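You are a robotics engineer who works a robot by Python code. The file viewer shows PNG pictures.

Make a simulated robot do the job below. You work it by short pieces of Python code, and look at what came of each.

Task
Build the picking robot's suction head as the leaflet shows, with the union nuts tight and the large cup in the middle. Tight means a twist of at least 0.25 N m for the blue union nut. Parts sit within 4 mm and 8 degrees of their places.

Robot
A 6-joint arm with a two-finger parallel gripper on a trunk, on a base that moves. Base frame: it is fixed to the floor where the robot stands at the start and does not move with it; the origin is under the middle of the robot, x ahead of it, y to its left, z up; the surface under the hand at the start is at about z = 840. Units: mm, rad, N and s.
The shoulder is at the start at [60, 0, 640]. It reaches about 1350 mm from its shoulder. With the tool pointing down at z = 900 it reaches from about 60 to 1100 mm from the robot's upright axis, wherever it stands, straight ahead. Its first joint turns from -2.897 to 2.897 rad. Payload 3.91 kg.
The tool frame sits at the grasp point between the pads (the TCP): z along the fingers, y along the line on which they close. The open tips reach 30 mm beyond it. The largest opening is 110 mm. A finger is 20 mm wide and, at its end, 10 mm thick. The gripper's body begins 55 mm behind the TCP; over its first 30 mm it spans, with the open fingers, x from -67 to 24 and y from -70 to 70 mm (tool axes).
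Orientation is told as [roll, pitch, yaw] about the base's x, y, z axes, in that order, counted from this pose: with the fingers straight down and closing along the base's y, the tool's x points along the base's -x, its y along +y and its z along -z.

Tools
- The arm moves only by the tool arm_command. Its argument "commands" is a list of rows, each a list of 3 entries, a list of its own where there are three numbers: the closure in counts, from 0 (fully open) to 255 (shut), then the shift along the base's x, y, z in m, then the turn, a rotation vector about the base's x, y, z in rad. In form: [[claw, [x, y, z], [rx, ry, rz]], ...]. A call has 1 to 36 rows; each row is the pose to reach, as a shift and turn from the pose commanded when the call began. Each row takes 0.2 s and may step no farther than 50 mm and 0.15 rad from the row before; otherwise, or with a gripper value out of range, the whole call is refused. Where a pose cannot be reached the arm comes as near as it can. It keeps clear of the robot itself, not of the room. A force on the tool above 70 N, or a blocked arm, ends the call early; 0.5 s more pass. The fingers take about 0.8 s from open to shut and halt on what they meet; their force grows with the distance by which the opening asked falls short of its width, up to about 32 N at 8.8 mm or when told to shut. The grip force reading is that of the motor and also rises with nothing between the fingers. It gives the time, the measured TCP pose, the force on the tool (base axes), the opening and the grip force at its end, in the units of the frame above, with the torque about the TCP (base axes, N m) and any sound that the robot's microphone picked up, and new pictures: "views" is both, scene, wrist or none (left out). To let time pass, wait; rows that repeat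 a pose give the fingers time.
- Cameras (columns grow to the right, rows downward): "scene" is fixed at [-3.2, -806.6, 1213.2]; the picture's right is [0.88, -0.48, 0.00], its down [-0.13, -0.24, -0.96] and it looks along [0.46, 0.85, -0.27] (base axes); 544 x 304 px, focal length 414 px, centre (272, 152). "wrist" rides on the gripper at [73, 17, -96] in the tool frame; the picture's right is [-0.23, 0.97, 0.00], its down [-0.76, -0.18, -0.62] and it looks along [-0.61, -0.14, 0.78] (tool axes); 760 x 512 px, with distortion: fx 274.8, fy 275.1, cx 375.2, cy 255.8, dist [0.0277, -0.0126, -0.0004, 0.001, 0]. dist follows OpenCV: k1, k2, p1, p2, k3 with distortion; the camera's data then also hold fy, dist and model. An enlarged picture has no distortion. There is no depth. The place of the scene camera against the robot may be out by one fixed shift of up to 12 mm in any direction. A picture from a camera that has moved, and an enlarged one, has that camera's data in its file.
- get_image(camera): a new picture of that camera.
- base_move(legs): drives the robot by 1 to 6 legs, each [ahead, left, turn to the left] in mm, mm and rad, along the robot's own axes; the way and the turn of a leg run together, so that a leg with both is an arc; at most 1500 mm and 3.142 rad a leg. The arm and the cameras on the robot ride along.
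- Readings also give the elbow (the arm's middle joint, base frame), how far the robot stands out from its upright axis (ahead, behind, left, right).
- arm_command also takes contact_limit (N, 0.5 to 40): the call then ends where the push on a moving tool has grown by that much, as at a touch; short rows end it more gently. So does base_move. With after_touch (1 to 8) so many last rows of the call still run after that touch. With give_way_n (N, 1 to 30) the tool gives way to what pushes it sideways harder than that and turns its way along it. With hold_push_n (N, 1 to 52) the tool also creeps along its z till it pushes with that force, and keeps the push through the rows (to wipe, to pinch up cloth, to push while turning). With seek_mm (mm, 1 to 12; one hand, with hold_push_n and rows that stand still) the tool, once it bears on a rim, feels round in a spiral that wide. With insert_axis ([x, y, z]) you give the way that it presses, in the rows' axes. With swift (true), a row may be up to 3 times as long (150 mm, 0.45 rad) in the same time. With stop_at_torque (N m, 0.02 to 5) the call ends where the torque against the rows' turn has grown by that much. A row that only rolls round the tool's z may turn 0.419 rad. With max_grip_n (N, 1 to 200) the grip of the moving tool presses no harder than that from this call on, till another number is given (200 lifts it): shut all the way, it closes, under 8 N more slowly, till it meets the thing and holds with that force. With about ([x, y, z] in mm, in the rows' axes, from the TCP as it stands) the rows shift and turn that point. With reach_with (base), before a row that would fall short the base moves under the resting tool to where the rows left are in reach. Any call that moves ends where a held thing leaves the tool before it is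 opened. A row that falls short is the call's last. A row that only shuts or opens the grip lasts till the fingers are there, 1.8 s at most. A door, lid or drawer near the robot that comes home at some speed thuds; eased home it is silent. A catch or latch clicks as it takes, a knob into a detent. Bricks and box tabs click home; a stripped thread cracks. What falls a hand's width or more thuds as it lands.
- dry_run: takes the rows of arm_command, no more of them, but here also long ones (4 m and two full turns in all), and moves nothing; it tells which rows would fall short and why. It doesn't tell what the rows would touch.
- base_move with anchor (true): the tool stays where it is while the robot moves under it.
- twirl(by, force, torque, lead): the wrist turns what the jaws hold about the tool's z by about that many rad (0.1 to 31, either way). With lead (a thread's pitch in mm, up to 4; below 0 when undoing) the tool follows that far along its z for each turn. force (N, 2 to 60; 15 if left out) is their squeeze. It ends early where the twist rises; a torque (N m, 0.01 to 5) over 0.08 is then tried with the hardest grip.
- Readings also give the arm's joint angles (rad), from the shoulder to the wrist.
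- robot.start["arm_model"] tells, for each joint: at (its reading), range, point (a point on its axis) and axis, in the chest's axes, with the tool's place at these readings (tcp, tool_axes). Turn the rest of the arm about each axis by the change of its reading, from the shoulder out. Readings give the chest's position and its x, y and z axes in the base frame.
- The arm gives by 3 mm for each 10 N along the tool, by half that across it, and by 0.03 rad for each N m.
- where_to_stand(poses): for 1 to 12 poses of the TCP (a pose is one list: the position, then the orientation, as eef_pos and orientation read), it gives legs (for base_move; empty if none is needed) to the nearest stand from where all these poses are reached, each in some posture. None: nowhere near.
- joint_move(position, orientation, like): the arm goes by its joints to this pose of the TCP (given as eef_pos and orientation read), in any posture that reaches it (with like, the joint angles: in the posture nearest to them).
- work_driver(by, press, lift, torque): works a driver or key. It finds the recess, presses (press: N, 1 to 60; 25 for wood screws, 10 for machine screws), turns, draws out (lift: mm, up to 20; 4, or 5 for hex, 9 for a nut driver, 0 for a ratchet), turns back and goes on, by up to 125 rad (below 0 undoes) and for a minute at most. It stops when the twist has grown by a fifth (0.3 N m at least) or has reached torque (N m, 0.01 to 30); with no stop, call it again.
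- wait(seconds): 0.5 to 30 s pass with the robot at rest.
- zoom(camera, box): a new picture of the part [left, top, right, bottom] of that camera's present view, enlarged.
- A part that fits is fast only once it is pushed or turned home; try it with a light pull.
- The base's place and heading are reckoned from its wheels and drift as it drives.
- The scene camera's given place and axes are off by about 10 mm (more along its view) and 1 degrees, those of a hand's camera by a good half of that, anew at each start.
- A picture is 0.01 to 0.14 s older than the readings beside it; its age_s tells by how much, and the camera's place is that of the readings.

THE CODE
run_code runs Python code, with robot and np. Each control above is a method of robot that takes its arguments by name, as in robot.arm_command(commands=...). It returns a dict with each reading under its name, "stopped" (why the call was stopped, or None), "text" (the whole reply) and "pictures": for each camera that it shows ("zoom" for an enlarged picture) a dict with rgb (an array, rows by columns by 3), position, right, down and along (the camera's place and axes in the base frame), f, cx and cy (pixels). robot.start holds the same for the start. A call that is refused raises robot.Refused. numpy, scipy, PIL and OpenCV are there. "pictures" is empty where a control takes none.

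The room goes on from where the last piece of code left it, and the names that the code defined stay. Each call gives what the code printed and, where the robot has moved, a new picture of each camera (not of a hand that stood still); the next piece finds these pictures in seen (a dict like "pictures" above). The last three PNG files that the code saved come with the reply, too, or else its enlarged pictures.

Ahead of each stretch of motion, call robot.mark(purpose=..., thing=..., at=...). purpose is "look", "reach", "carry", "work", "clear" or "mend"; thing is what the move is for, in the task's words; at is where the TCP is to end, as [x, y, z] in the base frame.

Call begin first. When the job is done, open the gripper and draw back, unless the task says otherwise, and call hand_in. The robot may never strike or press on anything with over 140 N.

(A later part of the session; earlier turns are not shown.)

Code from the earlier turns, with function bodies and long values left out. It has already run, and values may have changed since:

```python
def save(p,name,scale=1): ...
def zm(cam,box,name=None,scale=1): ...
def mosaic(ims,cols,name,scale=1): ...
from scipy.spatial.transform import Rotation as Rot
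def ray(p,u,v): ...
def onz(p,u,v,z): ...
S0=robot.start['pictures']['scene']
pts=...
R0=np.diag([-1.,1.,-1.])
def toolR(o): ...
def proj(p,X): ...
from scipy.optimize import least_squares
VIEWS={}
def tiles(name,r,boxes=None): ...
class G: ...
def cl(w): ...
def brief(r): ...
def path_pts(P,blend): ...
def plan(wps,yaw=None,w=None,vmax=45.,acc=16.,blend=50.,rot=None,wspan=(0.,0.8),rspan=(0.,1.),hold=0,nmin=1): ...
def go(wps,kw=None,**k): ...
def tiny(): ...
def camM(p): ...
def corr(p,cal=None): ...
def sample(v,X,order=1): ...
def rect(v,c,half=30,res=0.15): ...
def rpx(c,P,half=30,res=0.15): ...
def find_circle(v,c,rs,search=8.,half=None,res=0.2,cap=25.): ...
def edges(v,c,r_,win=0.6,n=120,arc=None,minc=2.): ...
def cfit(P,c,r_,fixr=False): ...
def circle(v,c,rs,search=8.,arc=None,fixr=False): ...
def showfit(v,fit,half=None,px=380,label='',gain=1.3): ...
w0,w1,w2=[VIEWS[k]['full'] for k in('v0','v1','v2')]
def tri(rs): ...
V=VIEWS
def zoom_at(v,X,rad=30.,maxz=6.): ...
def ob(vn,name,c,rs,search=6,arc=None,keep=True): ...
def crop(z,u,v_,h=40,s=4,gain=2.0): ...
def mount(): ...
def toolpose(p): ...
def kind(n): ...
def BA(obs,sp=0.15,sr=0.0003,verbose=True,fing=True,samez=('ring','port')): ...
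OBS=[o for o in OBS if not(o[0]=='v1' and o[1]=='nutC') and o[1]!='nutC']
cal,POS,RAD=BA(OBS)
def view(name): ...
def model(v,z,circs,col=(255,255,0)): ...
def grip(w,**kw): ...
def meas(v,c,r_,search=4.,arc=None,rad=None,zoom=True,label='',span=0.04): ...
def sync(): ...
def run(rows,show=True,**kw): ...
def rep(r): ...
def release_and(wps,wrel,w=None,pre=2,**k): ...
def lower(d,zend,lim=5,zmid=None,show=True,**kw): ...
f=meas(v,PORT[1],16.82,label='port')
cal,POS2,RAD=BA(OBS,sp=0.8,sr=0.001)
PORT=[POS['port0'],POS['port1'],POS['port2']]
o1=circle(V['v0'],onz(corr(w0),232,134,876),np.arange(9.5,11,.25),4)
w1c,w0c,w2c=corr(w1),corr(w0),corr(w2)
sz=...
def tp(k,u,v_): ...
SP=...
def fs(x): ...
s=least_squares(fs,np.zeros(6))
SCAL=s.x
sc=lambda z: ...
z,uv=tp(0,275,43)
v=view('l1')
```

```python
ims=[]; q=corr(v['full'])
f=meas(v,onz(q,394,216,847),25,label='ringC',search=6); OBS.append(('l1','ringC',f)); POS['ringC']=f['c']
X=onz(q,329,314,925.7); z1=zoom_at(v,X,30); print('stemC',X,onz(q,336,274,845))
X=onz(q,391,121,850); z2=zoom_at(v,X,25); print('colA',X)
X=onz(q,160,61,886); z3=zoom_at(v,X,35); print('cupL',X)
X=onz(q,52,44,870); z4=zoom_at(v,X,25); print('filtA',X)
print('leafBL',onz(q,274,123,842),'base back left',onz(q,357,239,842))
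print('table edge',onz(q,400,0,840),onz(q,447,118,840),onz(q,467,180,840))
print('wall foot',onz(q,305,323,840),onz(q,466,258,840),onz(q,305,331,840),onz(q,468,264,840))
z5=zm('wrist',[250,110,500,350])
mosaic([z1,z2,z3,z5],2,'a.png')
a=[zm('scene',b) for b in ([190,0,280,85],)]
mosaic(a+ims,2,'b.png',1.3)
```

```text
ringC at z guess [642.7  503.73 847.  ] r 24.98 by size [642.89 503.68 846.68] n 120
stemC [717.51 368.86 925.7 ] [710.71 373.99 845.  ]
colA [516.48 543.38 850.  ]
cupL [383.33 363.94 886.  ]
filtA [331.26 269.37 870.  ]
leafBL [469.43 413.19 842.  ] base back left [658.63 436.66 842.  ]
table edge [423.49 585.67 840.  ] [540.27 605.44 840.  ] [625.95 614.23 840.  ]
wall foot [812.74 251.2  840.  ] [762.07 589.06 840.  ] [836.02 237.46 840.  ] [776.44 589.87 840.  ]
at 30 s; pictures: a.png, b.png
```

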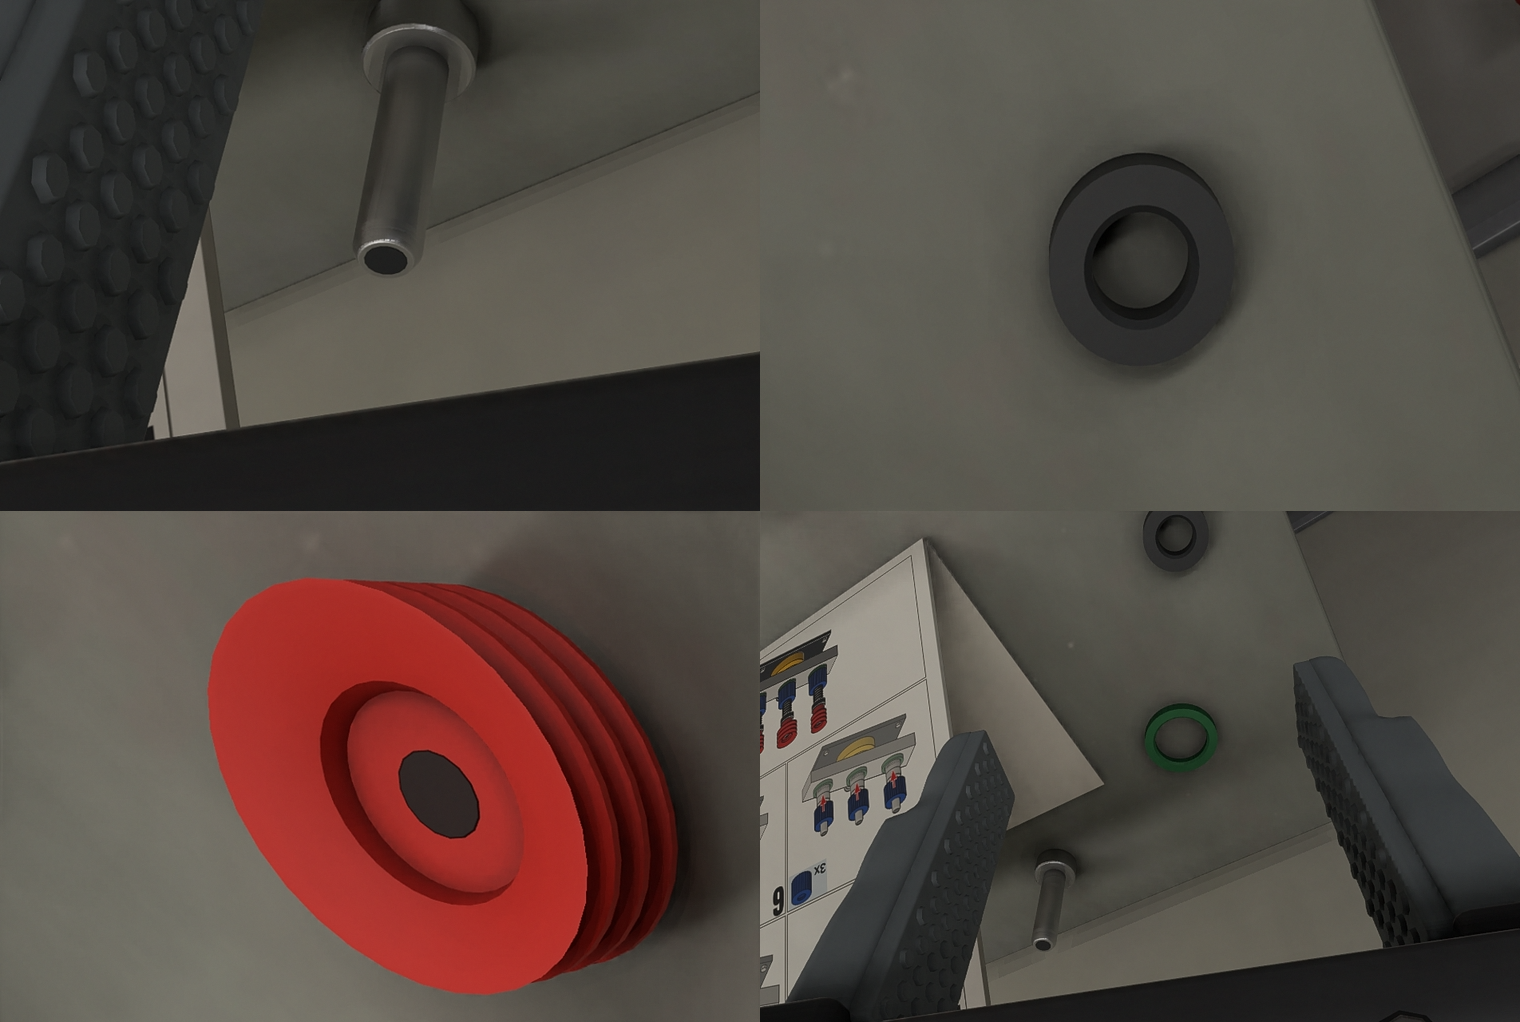

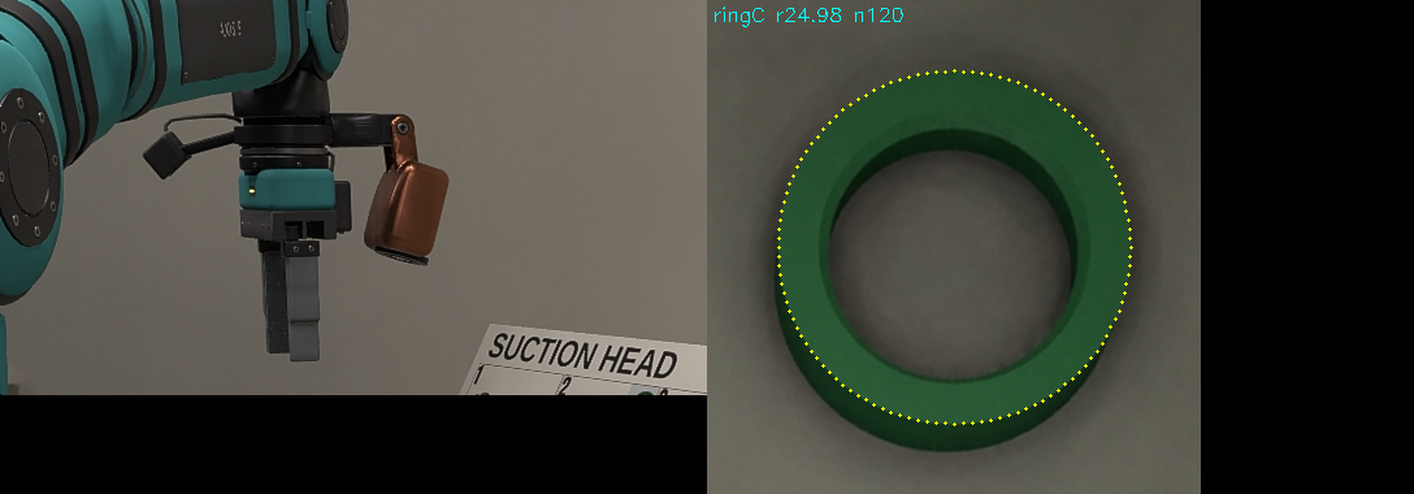

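```python
za=a[0]
def ontool(z,u,v_,ax=1,val=0.,tcp=None,Rt=None):
    tcp=G.tcp if tcp is None else tcp; Rt=G.Rt if Rt is None else Rt
    o,d=ray(sc(z),u,v_); o=Rt.T@(o-tcp); d=Rt.T@d; return o+d*(val-o[ax])/d[ax]
for n,(u,v_) in dict(boxR=(448,185),boxB=(428,265),boxL=(365,240),boxTop=(403,115),cubeL=(143,153),cubeB=(165,178),tip=(294,357),bodyR=(352,205),wristR=(347,20),flangeL=(235,100),flangeR=(330,100)).items(): print(n,ontool(za,u/1.3,v_/1.3))
print('view dir in tool',G.Rt.T@ray(sc(za),230,150)[1])
# hand body from the wrist picture: face x=+24 ?
qq=corr(v['full'])
for u,v_ in ((118,371),(43,473),(668,293),(759,385),(190,346),(583,300)):
    o,d=ray(qq,u,v_); o=G.Rt.T@(o-G.tcp); d=G.Rt.T@d
    print((u,v_),[ (xx,(o+d*(xx-o[0])/d[0]).round(1).tolist()) for xx in (20,24)])
b=[zm('scene',bx) for bx in ([300,120,400,200],[440,160,544,230],[140,0,280,90],[330,130,480,200])]
mosaic([np.clip(i['rgb']*1.4,0,255).astype(np.uint8) for i in b],2,'a.png',1.4); SZ2=b
print(robot.start['arm_model']['point'])
```

```text
boxR [-121.03    0.    -90.41]
boxB [-103.97    0.    -33.05]
boxL [-56.17   0.   -52.37]
boxTop [ -87.96   -0.   -140.15]
cubeL [ 102.      0.   -115.52]
cubeB [ 87.71  -0.   -98.42]
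tip [ 0.91  0.   30.19]
bodyR [-47.29   0.   -77.45]
wristR [ -48.53    0.   -205.08]
flangeL [  35.01    0.   -150.82]
flangeR [ -33.85    0.   -150.69]
view dir in tool [-0.23  0.97  0.01]
(118, 371) [(20, [20.0, -59.3, -53.4]), (24, [24.0, -53.1, -56.3])]
(43, 473) [(20, [20.0, -59.2, -73.5]), (24, [24.0, -53.0, -74.8])]
(668, 293) [(20, [20.0, 57.7, -53.5]), (24, [24.0, 54.0, -56.5])]
(759, 385) [(20, [20.0, 56.6, -70.4]), (24, [24.0, 53.1, -71.9])]
(190, 346) [(20, [20.0, -42.4, -49.2]), (24, [24.0, -37.6, -52.5])]
(583, 300) [(20, [20.0, 44.2, -52.4]), (24, [24.0, 41.7, -55.4])]
[[-1.3, -0.1, -149.3], [-1.6, -0.2, 0.7], [-16.9, -2.5, 177.8], [-6.9, -0.9, 595.3], [157.6, 25.1, 666.4], [521.2, 82.6, 720.3], [521.5, 82.6, 650.3]]
at 30 s; pictures: a.png
```

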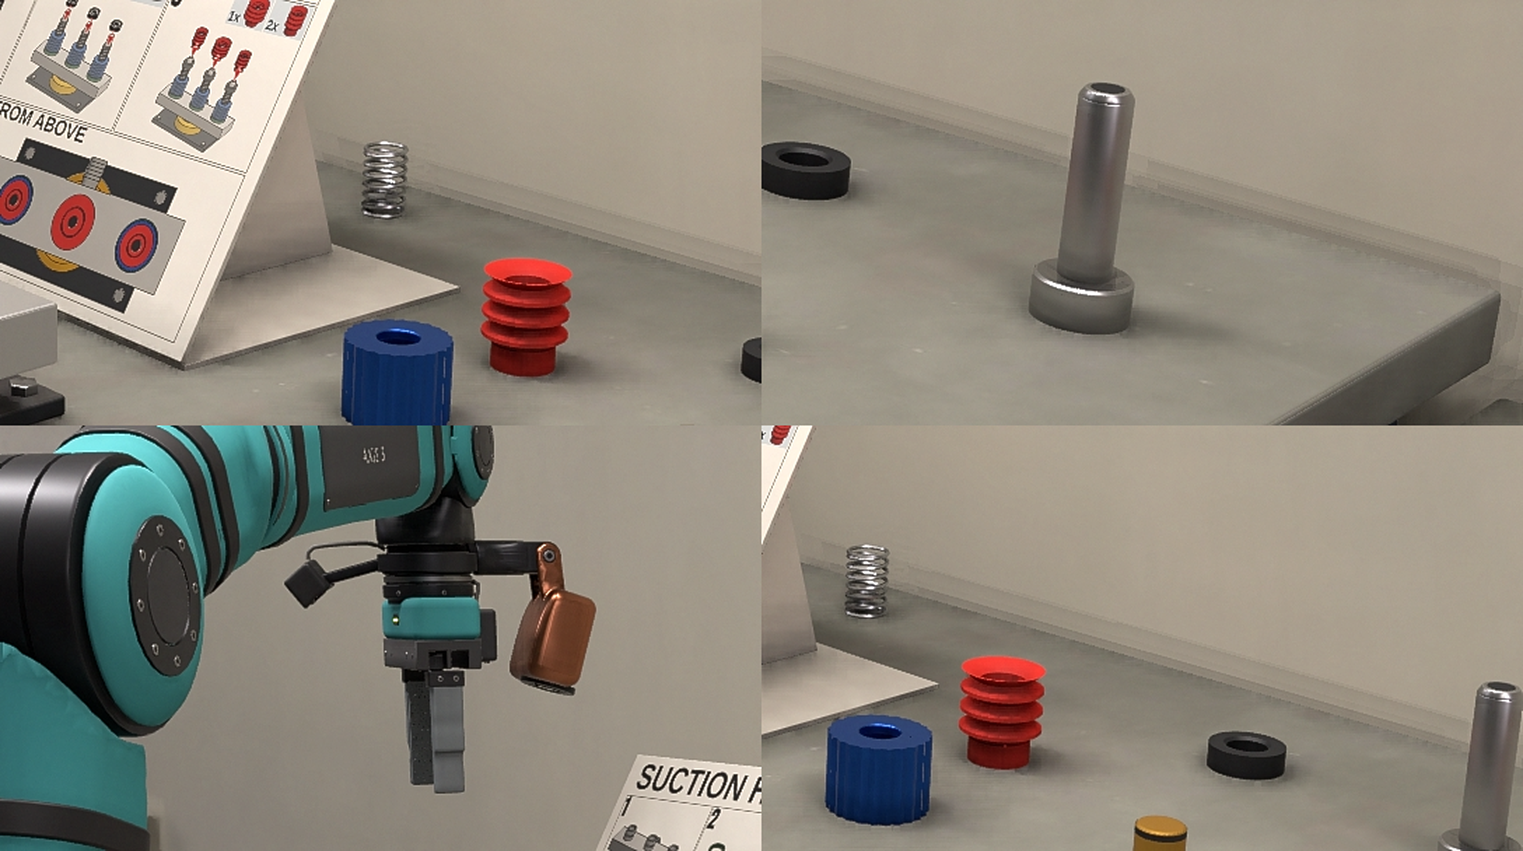

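```python
from scipy.spatial import cKDTree
z=sc(SZ2[0]); print('strut foot',onz(z,331/1.4,251/1.4,842),onz(z,222/1.4,278/1.4,842),'base BR',onz(z,460/1.4,287/1.4,842),'sprC',onz(z,383/1.4,211/1.4,840))
def boxpts(lo,hi,st=6.):
    ax=[np.linspace(l,h,max(2,int(np.ceil((h-l)/st))+1)) for l,h in zip(lo,hi)]
    P=np.stack(np.meshgrid(*ax,indexing='ij'),-1).reshape(-1,3)
    m=np.zeros(len(P),bool)
    for j in range(3): m|=(P[:,j]==ax[j][0])|(P[:,j]==ax[j][-1])
    return P[m]
def cylpts(c,r_,z0,z1,st=5.):
    out=[]
    for zz in np.linspace(z0,z1,max(2,int((z1-z0)/st)+1)):
        for rr in ([r_] if z0<zz<z1 else np.linspace(0,r_,max(2,int(r_/st)+1))):
            th=np.linspace(0,2*np.pi,max(1,int(2*np.pi*rr/st)),endpoint=False); out.append(np.c_[c[0]+rr*np.cos(th),c[1]+rr*np.sin(th),np.full(len(th),zz)])
    return np.concatenate(out)
Ra=Rot.from_euler('z',np.arctan2(17,73)).as_matrix()
HAND={'body':np.r_[boxpts([-24,-58,-120],[24,58,-55]),boxpts([-47,-30,-100],[-24,30,-58])],
 'lamp':np.r_[boxpts([-120,-32,-110],[-52,32,-32]),boxpts([-100,-20,-150],[-30,20,-110])]@Ra.T,
 'cam':boxpts([35,-16,-148],[102,16,-92])@Ra.T,'wrist':np.r_[cylpts([0,0],37,-170,-120,8),cylpts([0,0],62,-255,-165,10)]}
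def fingers(w):
    P=np.r_[boxpts([-10,w/2,8],[10,w/2+11,30],4),boxpts([-11,w/2,-55],[11,w/2+16,8],5)]; return np.r_[P,P*[1,-1,1]]
BR,BL,TR=np.array([523,-3,841.]),np.array([469,413,841.]),np.array([671,16,1104.])
uu,vv=np.meshgrid(np.linspace(0,1,85),np.linspace(0,1,62)); uu=uu.reshape(-1,1); vv=vv.reshape(-1,1)
bk=np.array([0.991,0.129,0])
board=BR+uu*(BL-BR)+vv*(TR-BR); board=np.r_[board,board+bk*4]
basep=BR+uu*(BL-BR)+vv*bk*200+[0,0,2]
mid=(BR+BL)/2; m=(uu+vv<=1)[:,0]; strut=(mid+uu*bk*200+vv*(TR-BR))[m]
ub=(PORT[2]-PORT[0]); ub[2]=0; ub/=np.linalg.norm(ub); nb=np.array([ub[1],-ub[0],0])
B_=boxpts([-32,-135,880],[32,135,906],5); bar=PORT[1]*[1,1,0]+B_[:,:1]*nb+B_[:,1:2]*ub+B_[:,2:]*[0,0,1]
B_=boxpts([-60,-110,840],[60,110,852],6); plate=PORT[1]*[1,1,0]+B_[:,:1]*nb+B_[:,1:2]*ub+B_[:,2:]*[0,0,1]
FIX={'leaflet':np.r_[board,strut],'lbase':basep,'bar':np.r_[bar,plate]}
PARTS={'ringC':[642.8,503.7,25,847.3],'filtA':[329,270,10.5,870],'filtB':[240.5,36,10.5,870],'filtC':[624,-230,10.5,870],
'stemA':[322,-375,15,926],'stemB':[748.2,-286.3,15,926],'stemC':[716,370,15,926],'nutA':[233,449,25,876],'nutB':[260,363,25,876],'nutC':[576,-96.4,25,876],
'sprA':[347,446,13,885],'sprB':[370,-178,13,885],'sprC':[770,160,13,885],'colA':[516,543,17,850],'colB':[242,120,17,850],'colC':[765,-145,17,850],
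'cupL':[383,364,30,886],'cupB':[266.5,-32.3,20,886],'cupC':[669,-73,20,886]}
STACK=[[(17,906,929.3),(25,906,914)] for i in range(3)]
def obstacles(skip=()):
    O=dict(FIX)
    for k,(x,y,r_,zt) in PARTS.items():
        if k not in skip: O[k]=cylpts([x,y],r_,840,zt)
    for i in range(3):
        if f'port{i}' not in skip: O[f'port{i}']=np.concatenate([cylpts(PORT[i],*s_) for s_ in STACK[i]])
    names=np.concatenate([[k]*len(p) for k,p in O.items()]); return cKDTree(np.concatenate(list(O.values()))),names
def clear_pose(p,Rb,w,ob_,held=None):
    Rt=Rb.as_matrix()@R0; res={}
    H=dict(HAND); H['fing']=fingers(w)
    if held: H['held']=cylpts([0,0],*held)
    for k,P in H.items():
        W=p+P@Rt.T; d,i=ob_[0].query(W); j=d.argmin(); res[(k,str(ob_[1][i[j]]))]=d[j]
        res[(k,'wall')]=((848-0.138*W[:,1]-W[:,0])*0.99).min()
    # forearm
    wc=p+Rt@[0,0,-205]; rad=wc[:2]-[60,0]; D=np.hypot(np.linalg.norm(rad),wc[2]-640); L1,L2=595,543
    a1=np.arctan2(wc[2]-640,np.linalg.norm(rad))+np.arccos(np.clip((L1*L1+D*D-L2*L2)/(2*L1*D),-1,1))
    el=np.r_[np.array([60,0])+rad/np.linalg.norm(rad)*L1*np.cos(a1),640+L1*np.sin(a1)]
    W=np.linspace(wc,el,40); d,i=ob_[0].query(W); j=d.argmin(); res[('forearm',str(ob_[1][i[j]]))]=d[j]-55
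    return res
def worst(res,n=3): return [(k,round(float(d))) for k,d in sorted(res.items(),key=lambda t:t[1])[:n]]
def check(rows,skip=(),held=None,n=4):
    ob_=obstacles(skip); best={}; prev=[G.claw,[0,0,0],[0,0,0]]
    for row in rows:
        for t in (0.33,0.67,1.):
            c=prev[0]+(row[0]-prev[0])*t; s_=np.array(prev[1])*(1-t)+np.array(row[1])*t; rv=np.array(prev[2])*(1-t)+np.array(row[2])*t
            for k,d in clear_pose(G.cmd+s_*1000,Rot.from_rotvec(rv)*G.R,110*(1-c/255),ob_,held).items(): best[k]=min(best.get(k,1e9),d)
        prev=row
    w_=worst(best,n); print(len(rows),'rows; clearance',w_); return w_[0][1]
for nm,zz,w_ in (('ringC',871,66),('stemC',925,35),('sprC',890,42),('colC',872,50),('stemB',925,35)):
    ob_=obstacles([nm]); print(nm)
    for yw in np.arange(-2.4,3.2,0.4): print('  ',round(yw,1),worst(clear_pose(np.r_[PARTS[nm][:2],zz],Rot.from_euler('z',yw),w_,ob_)))
```

```text
strut foot [690.53 102.63 842.  ] [612.88  94.41 842.  ] base BR [711.41  20.45 842.  ] sprC [766.26 152.88 840.  ]
ringC
   -2.4 [(('forearm', 'leaflet'), -22), (('lamp', 'leaflet'), 3), (('wrist', 'leaflet'), 13)]
   -2.0 [(('forearm', 'leaflet'), -22), (('lamp', 'leaflet'), 2), (('wrist', 'leaflet'), 13)]
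   -1.6 [(('forearm', 'leaflet'), -22), (('wrist', 'leaflet'), 13), (('lamp', 'leaflet'), 19)]
   -1.2 [(('forearm', 'leaflet'), -22), (('wrist', 'leaflet'), 13), (('lamp', 'stemC'), 16)]
   -0.8 [(('forearm', 'leaflet'), -22), (('wrist', 'leaflet'), 14), (('lamp', 'stemC'), 18)]
   -0.4 [(('forearm', 'leaflet'), -22), (('wrist', 'leaflet'), 13), (('lamp', 'stemC'), 23)]
   -0.0 [(('forearm', 'leaflet'), -22), (('lamp', 'wall'), 11), (('wrist', 'leaflet'), 13)]
   0.4 [(('forearm', 'leaflet'), -22), (('wrist', 'leaflet'), 13), (('lamp', 'wall'), 13)]
   0.8 [(('forearm', 'leaflet'), -22), (('cam', 'leaflet'), 10), (('lamp', 'wall'), 12)]
   1.2 [(('forearm', 'leaflet'), -22), (('cam', 'leaflet'), 3), (('wrist', 'leaflet'), 14)]
   1.6 [(('forearm', 'leaflet'), -22), (('wrist', 'leaflet'), 13), (('cam', 'leaflet'), 27)]
   2.0 [(('forearm', 'leaflet'), -22), (('wrist', 'leaflet'), 13), (('fing', 'lbase'), 45)]
   2.4 [(('forearm', 'leaflet'), -22), (('wrist', 'leaflet'), 13), (('fing', 'lbase'), 32)]
   2.8 [(('forearm', 'leaflet'), -22), (('wrist', 'leaflet'), 13), (('fing', 'lbase'), 24)]
stemC
   -2.4 [(('cam', 'wall'), -21), (('forearm', 'leaflet'), -18), (('lamp', 'leaflet'), 2)]
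   -2.0 [(('forearm', 'leaflet'), -18), (('cam', 'wall'), -4), (('lamp', 'leaflet'), 15)]
   -1.6 [(('forearm', 'leaflet'), -18), (('wrist', 'wall'), 18), (('body', 'wall'), 19)]
   -1.2 [(('forearm', 'leaflet'), -18), (('wrist', 'wall'), 18), (('body', 'wall'), 18)]
   -0.8 [(('forearm', 'leaflet'), -18), (('lamp', 'wall'), 3), (('wrist', 'wall'), 18)]
   -0.4 [(('lamp', 'wall'), -28), (('forearm', 'leaflet'), -18), (('cam', 'leaflet'), 16)]
   -0.0 [(('lamp', 'wall'), -43), (('forearm', 'leaflet'), -18), (('cam', 'leaflet'), 3)]
   0.4 [(('lamp', 'wall'), -41), (('forearm', 'leaflet'), -18), (('cam', 'leaflet'), 2)]
   0.8 [(('lamp', 'wall'), -42), (('forearm', 'leaflet'), -18), (('cam', 'leaflet'), 5)]
   1.2 [(('lamp', 'wall'), -24), (('forearm', 'leaflet'), -18), (('body', 'wall'), 18)]
   1.6 [(('forearm', 'leaflet'), -18), (('lamp', 'wall'), 10), (('wrist', 'wall'), 18)]
   2.0 [(('forearm', 'leaflet'), -18), (('body', 'wall'), 18), (('wrist', 'wall'), 18)]
   2.4 [(('forearm', 'leaflet'), -18), (('wrist', 'wall'), 18), (('body', 'wall'), 20)]
   2.8 [(('forearm', 'leaflet'), -18), (('cam', 'wall'), -8), (('lamp', 'leaflet'), 11)]
sprC
   -2.4 [(('cam', 'wall'), -45), (('forearm', 'leaflet'), -41), (('wrist', 'wall'), -7)]
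   -2.0 [(('forearm', 'leaflet'), -41), (('cam', 'wall'), -29), (('wrist', 'wall'), -7)]
   -1.6 [(('forearm', 'leaflet'), -41), (('wrist', 'wall'), -6), (('body', 'wall'), -6)]
   -1.2 [(('forearm', 'leaflet'), -41), (('wrist', 'wall'), -7), (('body', 'wall'), -7)]
   -0.8 [(('forearm', 'leaflet'), -41), (('lamp', 'wall'), -21), (('wrist', 'wall'), -7)]
   -0.4 [(('lamp', 'wall'), -53), (('forearm', 'leaflet'), -41), (('wrist', 'wall'), -7)]
   -0.0 [(('lamp', 'wall'), -68), (('forearm', 'leaflet'), -41), (('wrist', 'wall'), -7)]
   0.4 [(('lamp', 'wall'), -66), (('forearm', 'leaflet'), -41), (('wrist', 'wall'), -6)]
   0.8 [(('lamp', 'wall'), -67), (('forearm', 'leaflet'), -41), (('wrist', 'wall'), -7)]
   1.2 [(('lamp', 'wall'), -49), (('forearm', 'leaflet'), -41), (('body', 'wall'), -7)]
   1.6 [(('forearm', 'leaflet'), -41), (('lamp', 'wall'), -14), (('wrist', 'wall'), -7)]
   2.0 [(('forearm', 'leaflet'), -41), (('body', 'wall'), -7), (('wrist', 'wall'), -7)]
   2.4 [(('forearm', 'leaflet'), -41), (('wrist', 'wall'), -7), (('body', 'wall'), -5)]
   2.8 [(('forearm', 'leaflet'), -41), (('cam', 'wall'), -33), (('wrist', 'wall'), -7)]
colC
   -2.4 [(('cam', 'wall'), 1), (('wrist', 'wall'), 40), (('lamp', 'filtC'), 48)]
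   -2.0 [(('cam', 'wall'), 18), (('lamp', 'stemB'), 26), (('wrist', 'wall'), 40)]
   -1.6 [(('lamp', 'stemB'), 6), (('wrist', 'wall'), 40), (('body', 'wall'), 41)]
   -1.2 [(('lamp', 'stemB'), 3), (('wrist', 'wall'), 40), (('body', 'wall'), 40)]
   -0.8 [(('lamp', 'wall'), 25), (('wrist', 'wall'), 40), (('lamp', 'stemB'), 40)]
   -0.4 [(('lamp', 'wall'), -7), (('wrist', 'wall'), 40), (('body', 'wall'), 46)]
   -0.0 [(('lamp', 'wall'), -21), (('wrist', 'wall'), 40), (('body', 'wall'), 51)]
   0.4 [(('lamp', 'wall'), -19), (('wrist', 'wall'), 40), (('body', 'wall'), 49)]
   0.8 [(('lamp', 'wall'), -20), (('wrist', 'wall'), 40), (('body', 'wall'), 47)]
   1.2 [(('lamp', 'wall'), -2), (('body', 'wall'), 40), (('wrist', 'wall'), 40)]
   1.6 [(('lamp', 'wall'), 32), (('wrist', 'wall'), 40), (('body', 'wall'), 42)]
   2.0 [(('lamp', 'cupC'), 33), (('body', 'wall'), 40), (('wrist', 'wall'), 40)]
   2.4 [(('lamp', 'cupC'), 18), (('wrist', 'wall'), 40), (('body', 'wall'), 42)]
   2.8 [(('cam', 'wall'), 14), (('lamp', 'cupC'), 18), (('wrist', 'wall'), 40)]
stemB
   -2.4 [(('cam', 'wall'), 37), (('wrist', 'wall'), 76), (('body', 'wall'), 85)]
   -2.0 [(('cam', 'wall'), 54), (('wrist', 'wall'), 76), (('body', 'wall'), 76)]
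   -1.6 [(('wrist', 'wall'), 76), (('body', 'wall'), 77), (('cam', 'wall'), 84)]
   -1.2 [(('wrist', 'wall'), 76), (('body', 'wall'), 76), (('fing', 'filtC'), 103)]
   -0.8 [(('lamp', 'wall'), 61), (('wrist', 'wall'), 76), (('body', 'wall'), 77)]
   -0.4 [(('lamp', 'wall'), 29), (('wrist', 'wall'), 76), (('body', 'wall'), 82)]
   -0.0 [(('lamp', 'wall'), 14), (('wrist', 'wall'), 76), (('body', 'wall'), 87)]
   0.4 [(('lamp', 'wall'), 17), (('wrist', 'wall'), 76), (('body', 'wall'), 85)]
   0.8 [(('lamp', 'wall'), 16), (('wrist', 'wall'), 76), (('body', 'wall'), 82)]
   1.2 [(('lamp', 'wall'), 34), (('body', 'wall'), 76), (('wrist', 'wall'), 76)]
   1.6 [(('lamp', 'wall'), 68), (('wrist', 'wall'), 76), (('body', 'wall'), 78)]
   2.0 [(('body', 'wall'), 76), (('wrist', 'wall'), 76), (('fing', 'wall'), 103)]
   2.4 [(('wrist', 'wall'), 76), (('body', 'wall'), 78), (('cam', 'wall'), 78)]
   2.8 [(('cam', 'wall'), 50), (('wrist', 'wall'), 76), (('lamp', 'filtC'), 87)]
at 30 s; pictures: none, as the robot has not moved
```

```python
PARTS['sprC'][:2]=[767,155]
FIX['leaflet']=np.r_[board]
mid=BR+(BL-BR)*0.2; mid2=BR+(BL-BR)*0.8; m=(uu+vv<=1)[:,0]
FIX['leaflet']=np.r_[board,(mid+uu*bk*182+vv*(TR-BR))[m],(mid2+uu*bk*182+vv*(TR-BR))[m]]
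FIX['lbase']=BR+uu*(BL-BR)+vv*bk*191+[0,0,2]
G.base=np.array([0.,0.]); FR=56.
def clear_pose(p,Rb,w,ob_,held=None):
    Rt=Rb.as_matrix()@R0; res={}
    H=dict(HAND); H['fing']=fingers(w)
    if held is not None: H['held']=cylpts([0,0],*held) if len(held)==3 else held
    for k,P in H.items():
        W=p+P@Rt.T; d,i=ob_[0].query(W); j=d.argmin(); res[(k,str(ob_[1][i[j]]))]=d[j]
        res[(k,'wall')]=((848-0.138*W[:,1]-W[:,0])*0.99).min()
        if k in('lamp','cam','body'): res[(k,'table')]=W[:,2].min()-840
    sh=G.base+[60,0]
    wc=p+Rt@[0,0,-205]; rad=wc[:2]-sh; rn=np.linalg.norm(rad); D=np.hypot(rn,wc[2]-640); L1,L2=595,549
    a1=np.arctan2(wc[2]-640,rn)+np.arccos(np.clip((L1*L1+D*D-L2*L2)/(2*L1*D),-1,1))
    er,ez=L1*np.cos(a1),640+L1*np.sin(a1); sl=np.arctan2(ez-wc[2],rn-er)+np.radians(4.8)
    e3=np.r_[-rad/rn*np.cos(sl),np.sin(sl)]
    W=wc+np.linspace(0,500,50)[:,None]*e3; d,i=ob_[0].query(W); j=d.argmin(); res[('forearm',str(ob_[1][i[j]]))]=d[j]-FR
    return res
def ori(yaw,tilt=0.): return Rot.from_euler('z',yaw)*Rot.from_euler('y',-tilt)   # tilt>0: the wrist leans to the camera's side
ob_=obstacles(['ringC'])
for tl in (0.2,0.28,0.35):
  for yw in (-0.45,-0.6,-0.75,-0.9):
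    Rb=ori(yw,tl); Rt=Rb.as_matrix()@R0
    tip=np.r_[642.8,503.7,841+6*np.sin(tl)]; p=tip-Rt@[4,0,30]
    print(tl,yw,p,worst(clear_pose(p,Rb,64,ob_),5))
print(ori(0,0.28).as_matrix()@R0)
za=zm('scene',[90,0,250,90]); save(za,'a.png',2)
```

```text
0.2 -0.45 [640.96 504.59 872.39] [(('forearm', 'leaflet'), 11), (('fing', 'lbase'), 24), (('lamp', 'stemC'), 24), (('wrist', 'leaflet'), 30), (('lamp', 'wall'), 38)]
0.2 -0.6 [641.12 504.85 872.39] [(('forearm', 'leaflet'), 13), (('lamp', 'stemC'), 24), (('fing', 'lbase'), 26), (('wrist', 'leaflet'), 35), (('lamp', 'wall'), 48)]
0.2 -0.75 [641.31 505.09 872.39] [(('forearm', 'leaflet'), 14), (('lamp', 'stemC'), 27), (('fing', 'lbase'), 30), (('wrist', 'leaflet'), 40), (('body', 'leaflet'), 52)]
0.2 -0.9 [641.53 505.3  872.39] [(('forearm', 'leaflet'), 14), (('lamp', 'stemC'), 28), (('fing', 'lbase'), 34), (('wrist', 'leaflet'), 45), (('body', 'leaflet'), 54)]
0.28 -0.45 [638.8  505.63 872.6 ] [(('fing', 'lbase'), 24), (('forearm', 'leaflet'), 24), (('lamp', 'stemC'), 30), (('wrist', 'leaflet'), 37), (('lamp', 'wall'), 44)]
0.28 -0.6 [639.13 506.21 872.6 ] [(('fing', 'lbase'), 27), (('forearm', 'leaflet'), 27), (('lamp', 'stemC'), 31), (('wrist', 'leaflet'), 44), (('body', 'leaflet'), 51)]
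0.28 -0.75 [639.55 506.73 872.6 ] [(('forearm', 'leaflet'), 29), (('fing', 'lbase'), 30), (('lamp', 'stemC'), 35), (('wrist', 'leaflet'), 50), (('body', 'leaflet'), 54)]
0.28 -0.9 [640.04 507.18 872.6 ] [(('forearm', 'leaflet'), 29), (('fing', 'lbase'), 34), (('lamp', 'stemC'), 36), (('wrist', 'leaflet'), 56), (('body', 'leaflet'), 59)]
0.35 -0.45 [636.92 506.54 872.61] [(('fing', 'lbase'), 25), (('forearm', 'leaflet'), 36), (('lamp', 'stemC'), 37), (('wrist', 'leaflet'), 42), (('body', 'leaflet'), 48)]
0.35 -0.6 [637.41 507.39 872.61] [(('fing', 'lbase'), 27), (('forearm', 'leaflet'), 39), (('lamp', 'stemC'), 39), (('wrist', 'leaflet'), 51), (('body', 'leaflet'), 52)]
0.35 -0.75 [638.02 508.15 872.61] [(('fing', 'lbase'), 30), (('forearm', 'leaflet'), 41), (('lamp', 'stemC'), 44), (('body', 'leaflet'), 58), (('wrist', 'leaflet'), 59)]
0.35 -0.9 [638.74 508.81 872.61] [(('fing', 'lbase'), 34), (('forearm', 'leaflet'), 41), (('lamp', 'leaflet'), 43), (('body', 'leaflet'), 65), (('wrist', 'leaflet'), 66)]
[[-0.96  0.    0.28]
 [ 0.    1.    0.  ]
 [-0.28  0.   -0.96]]
at 30 s; pictures: a.png
```

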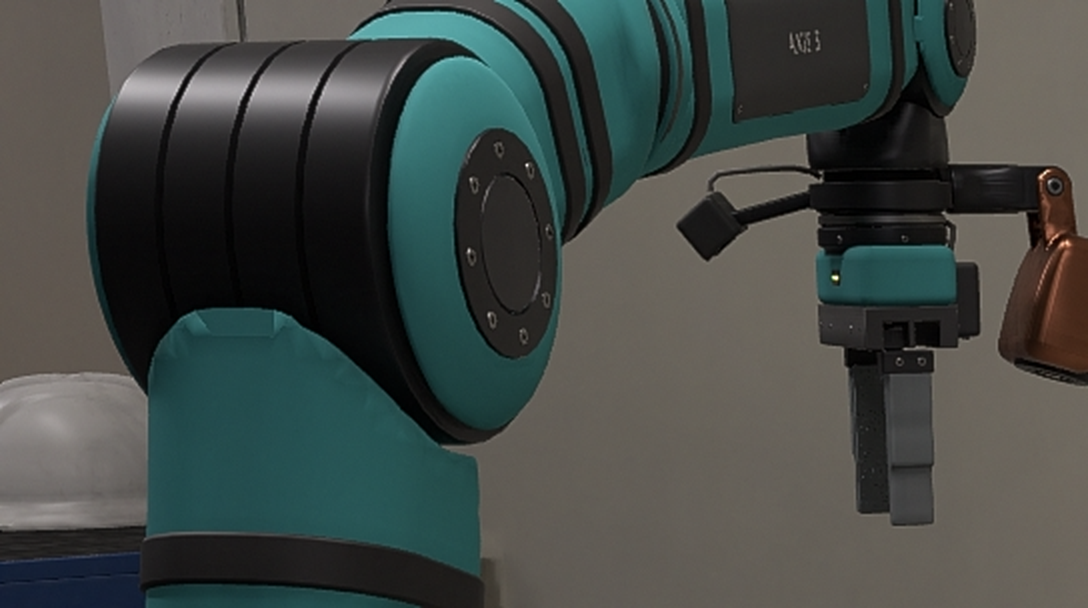

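```python
Rb=ori(-0.7,0.30); Rt=Rb.as_matrix()@R0
pg=np.r_[642.8,503.7,841+6*np.sin(.3)]-Rt@[4,0,30]
rows=plan([[pg[0]-15,pg[1]+18,1000],pg+[0,0,60],pg+[0,0,22]],rot=Rb,w=66,acc=10,vmax=35,rspan=(0,.6))
c=check(rows,['ringC']); print(robot.dry_run(commands=rows)['text'][:300])
if c>18:
    robot.mark(purpose='reach',thing='green ring',at=pg.tolist())
    r=run(rows); v=view('g3'); ims=[]
    f=meas(v,POS['ringC'],25,label='ringC'); OBS.append(('g3','ringC',f)); print(f['X']-G.tcp, f['X']-G.cmd)
    mosaic(ims,1,'a.png')
```

```text
11 rows; clearance [(('lamp', 'leaflet'), 7), (('forearm', 'leaflet'), 38), (('fing', 'lbase'), 38), (('body', 'leaflet'), 42)]
every row is in reach
at 30 s; pictures: scene, wrist
```

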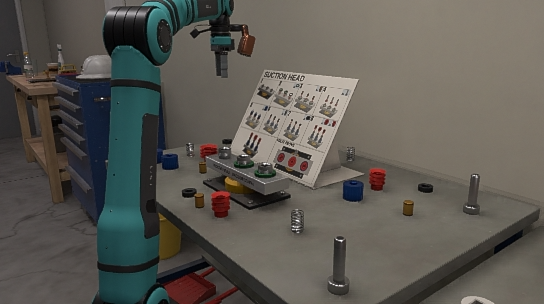

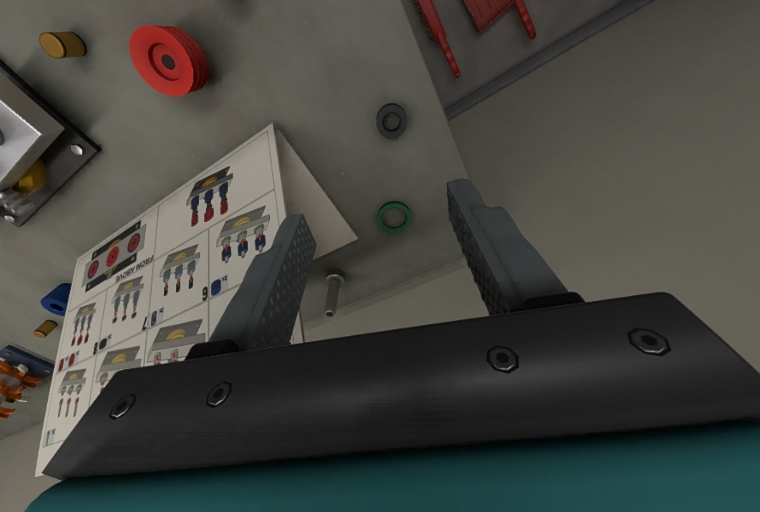

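```python
rows=plan([[600,572,1025],pg+[-10,18,75],pg+[0,0,22]],rot=Rb,w=66,acc=10,vmax=35,rspan=(0,.7))
c=check(rows,['ringC'])
if c>22:
    robot.mark(purpose='reach',thing='green ring',at=pg.tolist())
    r=run(rows); v=view('g3'); ims=[]
    f=meas(v,POS['ringC'],25,label='ringC'); OBS.append(('g3','ringC',f)); print(f['X']-G.tcp, f['X']-G.cmd)
    mosaic(ims,1,'a.png')
```

```text
12 rows; clearance [(('lamp', 'leaflet'), 23), (('forearm', 'leaflet'), 38), (('fing', 'lbase'), 38), (('body', 'leaflet'), 47)]
t32.5 tcp [639.41 505.86 895.1 ] err [ 0.47 -1.09  0.48] rpy [-0.001, -0.301, -0.701] F [-0.5, 0.4, 0.6] T [0.03, 0.0, 0.02] w 66.1 gf 0.1  
ringC at z guess [641.19 502.62 847.  ] r 25.03 by size [641.11 502.72 847.15] n 119
[  1.71  -3.14 -47.95] [  2.17  -4.23 -47.47]
at 33 s; pictures: scene, wrist, a.png
```

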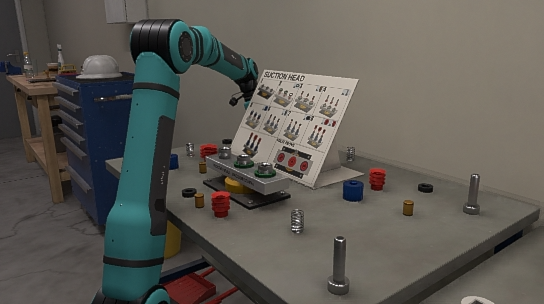

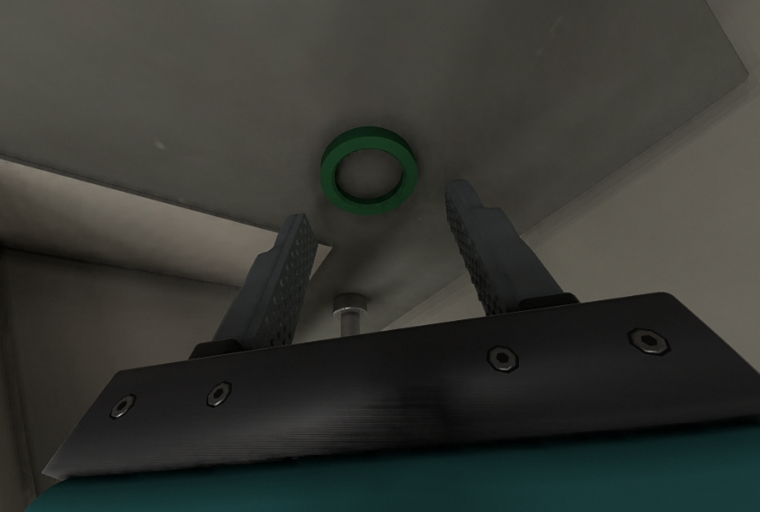

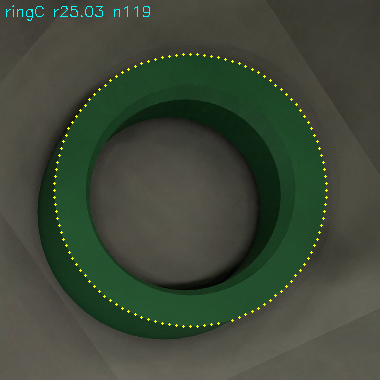

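```python
q=corr(v['full'])
print('table corner',onz(q,748,75,839.7),'back edge',onz(q,520,236,839.7),onz(q,385,326,839.7),'base corner',onz(q,333,247,842),'strut foot',onz(q,240,284,842),onz(q,10,250,842))
b=[zm('wrist',bx) for bx in ([620,20,760,150],[290,260,416,345])]; v['tiles']+=b
mosaic([np.clip(i['rgb']*2.,0,255).astype(np.uint8) for i in b],2,'a.png')
want=np.r_[f['X'][:2],f['X'][2]-7.6+1.3+6*np.sin(.3)]-Rt@[4,0,30]
d=want-G.tcp; print(d)
r=go([G.cmd+[d[0],d[1],d[2]/2],G.cmd+d],vmax=12,acc=6,blend=5)
r=grip(44)
v=view('g3b'); ims=[]; f=meas(v,f['X'],25,label='ringC'); inh=G.Rt.T@(f['X']-G.tcp); print('in hand',inh)
mosaic([v['tiles'][0],ims[0]],2,'b.png')
```

```text
table corner [745.88 635.88 839.7 ] back edge [767.08 519.2  839.7 ] [793.55 329.48 839.7 ] base corner [657.36 438.05 842.  ] strut foot [619.11 353.82 842.  ] [488.78 327.97 842.  ]
[ -2.15   0.11 -22.64]
t33.7 tcp [637.95 506.92 872.8 ] err [ 1.16 -0.14  0.82] rpy [-0.002, -0.301, -0.701] F [0.0, 0.4, 0.2] T [0.02, 0.02, -0.01] w 66.1 gf 0.1  
t34.5 tcp [637.4  506.57 872.4 ] err [ 0.61 -0.48  0.42] rpy [-0.003, -0.301, -0.701] F [0.6, -0.1, -0.2] T [0.01, 0.0, -0.01] w 48.9 gf 16.1  {'mean force': [0.06, 0.1, 0.01]}
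ringC at z guess [642.47 501.79 847.15] r 25.46 by size [641.3  503.13 848.77] n 107
in hand [ 2.04 -0.05 24.11]
at 34 s; pictures: scene, wrist, a.png, b.png
```

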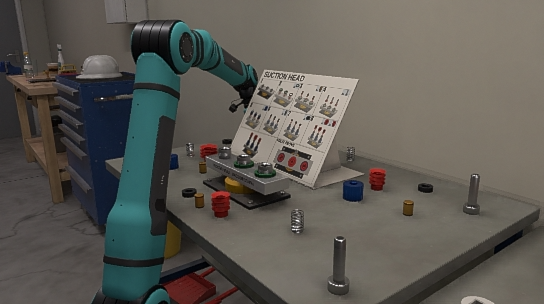

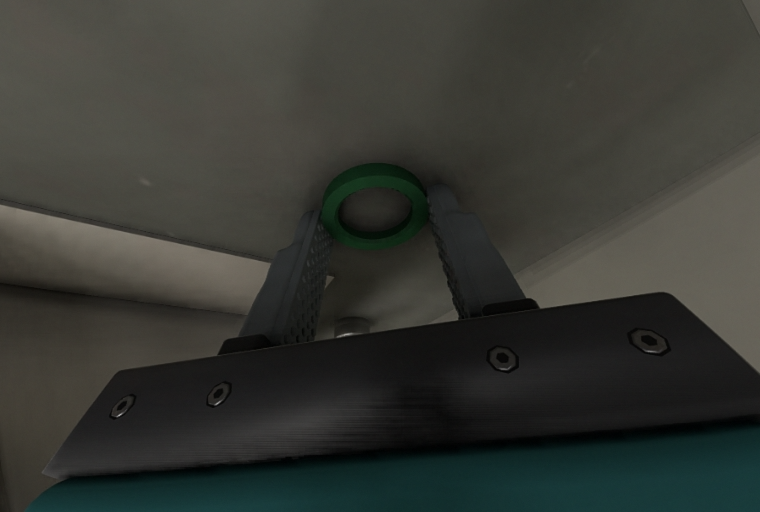

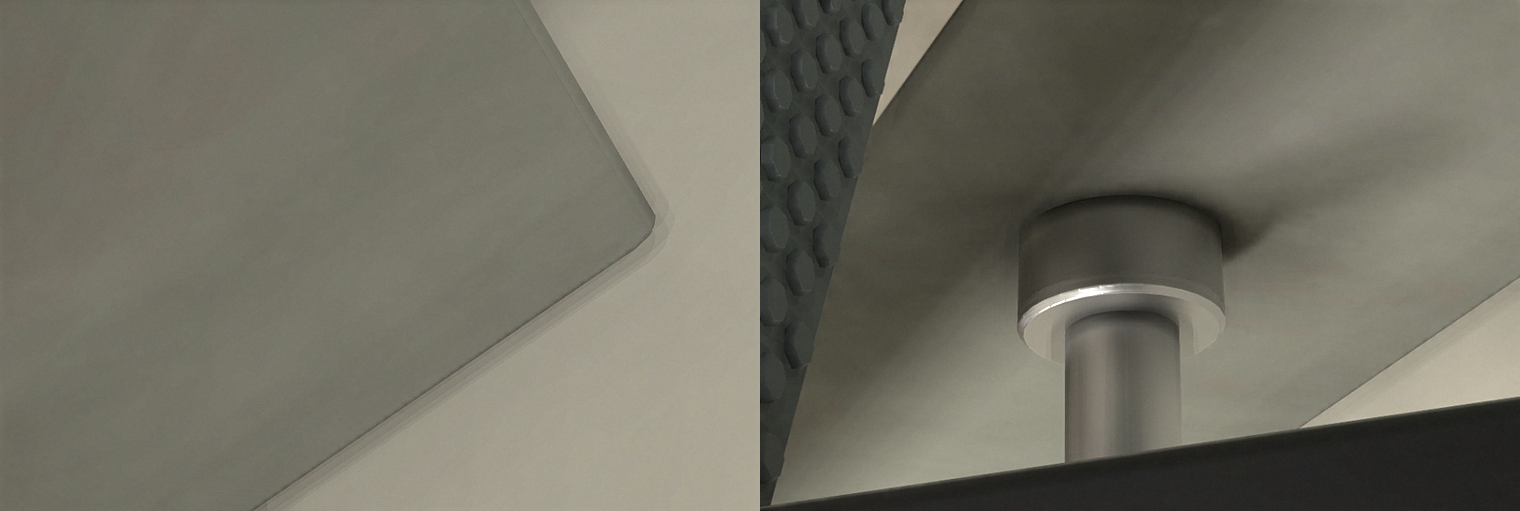

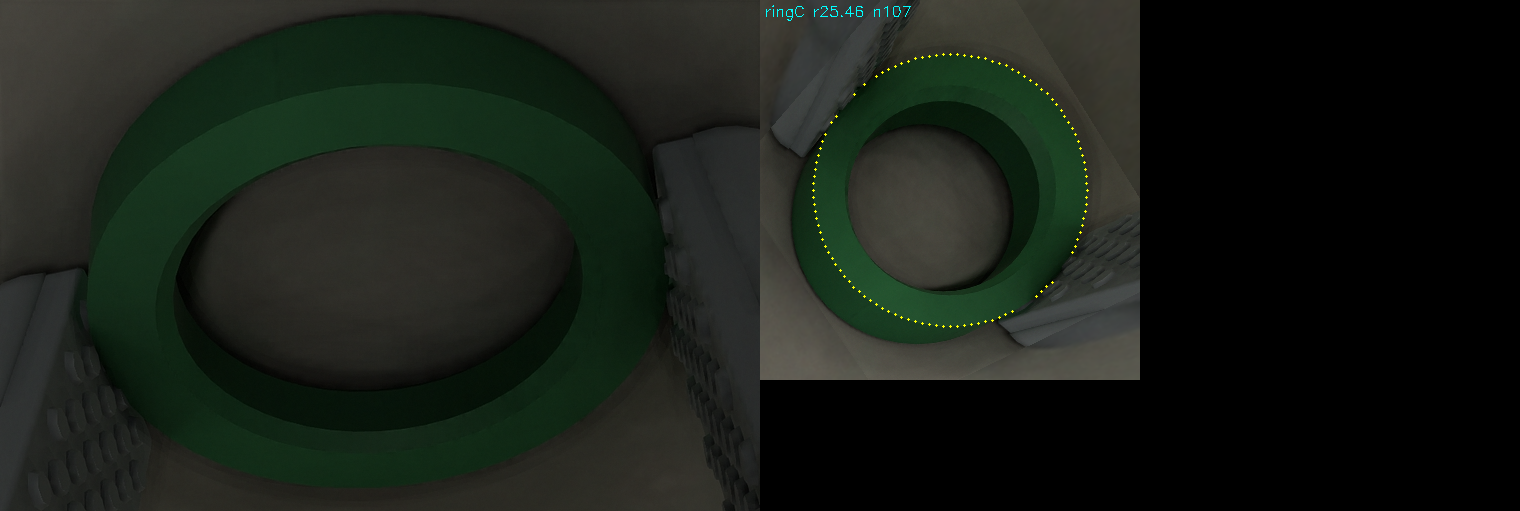

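```python
ql=corr(VIEWS['l1']['full'])
print('skirting foot',onz(ql,446,107,0),onz(ql,622,0,0),'top',onz(ql,449,120,80),onz(ql,655,0,80))
print('dustpan',onz(ql,457,76,20),onz(ql,532,37,20),onz(ql,470,10,20))
del PARTS['ringC']
Rb=ori(0.0,0.30); Rt=Rb.as_matrix()@R0; P=PORT[2]
ph=P+[0,0,23]-Rt@inh
rows=plan([G.cmd+[-3,4,50],[585,565,1000],[440,500,1020],[ph[0]+5,ph[1]+90,1010],ph+[0,0,28],ph],rot=Rb,acc=12,vmax=45,rspan=(0.3,.85),blend=50)
c=check(rows,['port2'],held=(26,20,34))
if c>20:
    robot.mark(purpose='carry',thing='green ring',at=(ph-[0,0,39]).tolist())
    r=run(rows); v=view('h3'); ims=[]
    fr=meas(v,G.tcp+G.Rt@inh,25,label='ring'); fp=meas(v,P,16.82,label='port'); OBS.append(('h3','port2',fp))
    print('in hand',G.Rt.T@(fr['X']-G.tcp),'port-ring',fp['X']-fr['X'])
    mosaic(ims,3,'a.png')
```

```text
skirting foot [741.11 728.75   0.  ] [ 648.26 1312.58    0.  ] top [767.26 718.28  80.  ] [ 669.01 1354.92   80.  ]
dustpan [653.58 783.22  20.  ] [ 638.32 1034.26   20.  ] [494.44 854.82  20.  ]
19 rows; clearance [(('lamp', 'leaflet'), 14), (('held', 'bar'), 30), (('forearm', 'leaflet'), 34), (('fing', 'lbase'), 36)]
at 34 s; pictures: none, as the robot has not moved
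```

```python
import inspect
def clear_pose(p,Rb,w,ob_,held=None):
    Rt=Rb.as_matrix()@R0; res={}
    H=dict(HAND); H['fing']=fingers(w)
    if held is not None: H['held']=cylpts([0,0],*held) if len(held)==3 else held
    for k,P in H.items():
        W=p+P@Rt.T; d,i=ob_[0].query(W); j=d.argmin(); res[(k,str(ob_[1][i[j]]))]=d[j]
        res[(k,'wall')]=((866-0.155*W[:,1]-W[:,0])*0.988).min()
        if k in('lamp','cam','body'): res[(k,'table')]=W[:,2].min()-840
    sh=G.base+[60,0]
    wc=p+Rt@[0,0,-205]; rad=wc[:2]-sh; rn=np.linalg.norm(rad); D=np.hypot(rn,wc[2]-640); L1,L2=595,549
    a1=np.arctan2(wc[2]-640,rn)+np.arccos(np.clip((L1*L1+D*D-L2*L2)/(2*L1*D),-1,1))
    er,ez=L1*np.cos(a1),640+L1*np.sin(a1); sl=np.arctan2(ez-wc[2],rn-er)+np.radians(4.8)
    e3=np.r_[-rad/rn*np.cos(sl),np.sin(sl)]
    W=wc+np.linspace(0,500,50)[:,None]*e3; d,i=ob_[0].query(W); j=d.argmin(); res[('forearm',str(ob_[1][i[j]]))]=d[j]-FR
    return res
rows=plan([G.cmd+[-3,8,50],[590,580,975],[420,550,1010],[ph[0]+5,ph[1]+120,1010],ph+[0,0,28],ph],rot=Rb,acc=12,vmax=45,rspan=(0.15,.6),blend=50)
c=check(rows,['port2'],held=(26,20,34))
if c>20:
    robot.mark(purpose='carry',thing='green ring',at=(ph-[0,0,39]).tolist())
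    r=run(rows); v=view('h3'); ims=[]
    fr=meas(v,G.tcp+G.Rt@inh,25,label='ring'); fp=meas(v,P,16.82,label='port'); OBS.append(('h3','port2',fp))
    print('in hand',G.Rt.T@(fr['X']-G.tcp),'port-ring',fp['X']-fr['X'])
    mosaic(ims,3,'a.png')
```

```text
20 rows; clearance [(('lamp', 'leaflet'), 29), (('held', 'bar'), 30), (('forearm', 'leaflet'), 34), (('fing', 'lbase'), 37)]
t39.5 tcp [352.65 165.55 976.07] err [0.13 0.07 0.13] rpy [0.002, -0.301, -0.006] F [0.6, 0.6, 0.2] T [0.02, -0.01, 0.0] w 48.9 gf 16.1  
ring at z guess [357.88 165.58 952.43] r 24.98 by size [357.97 165.57 952.35] n 103
port at z guess [357.99 164.95 929.3 ] r 16.77 by size [358.27 164.9  928.96] n 76
in hand [ 1.94 -0.01 24.23] port-ring [  0.3   -0.67 -23.39]
at 39 s; pictures: scene, wrist, a.png
```

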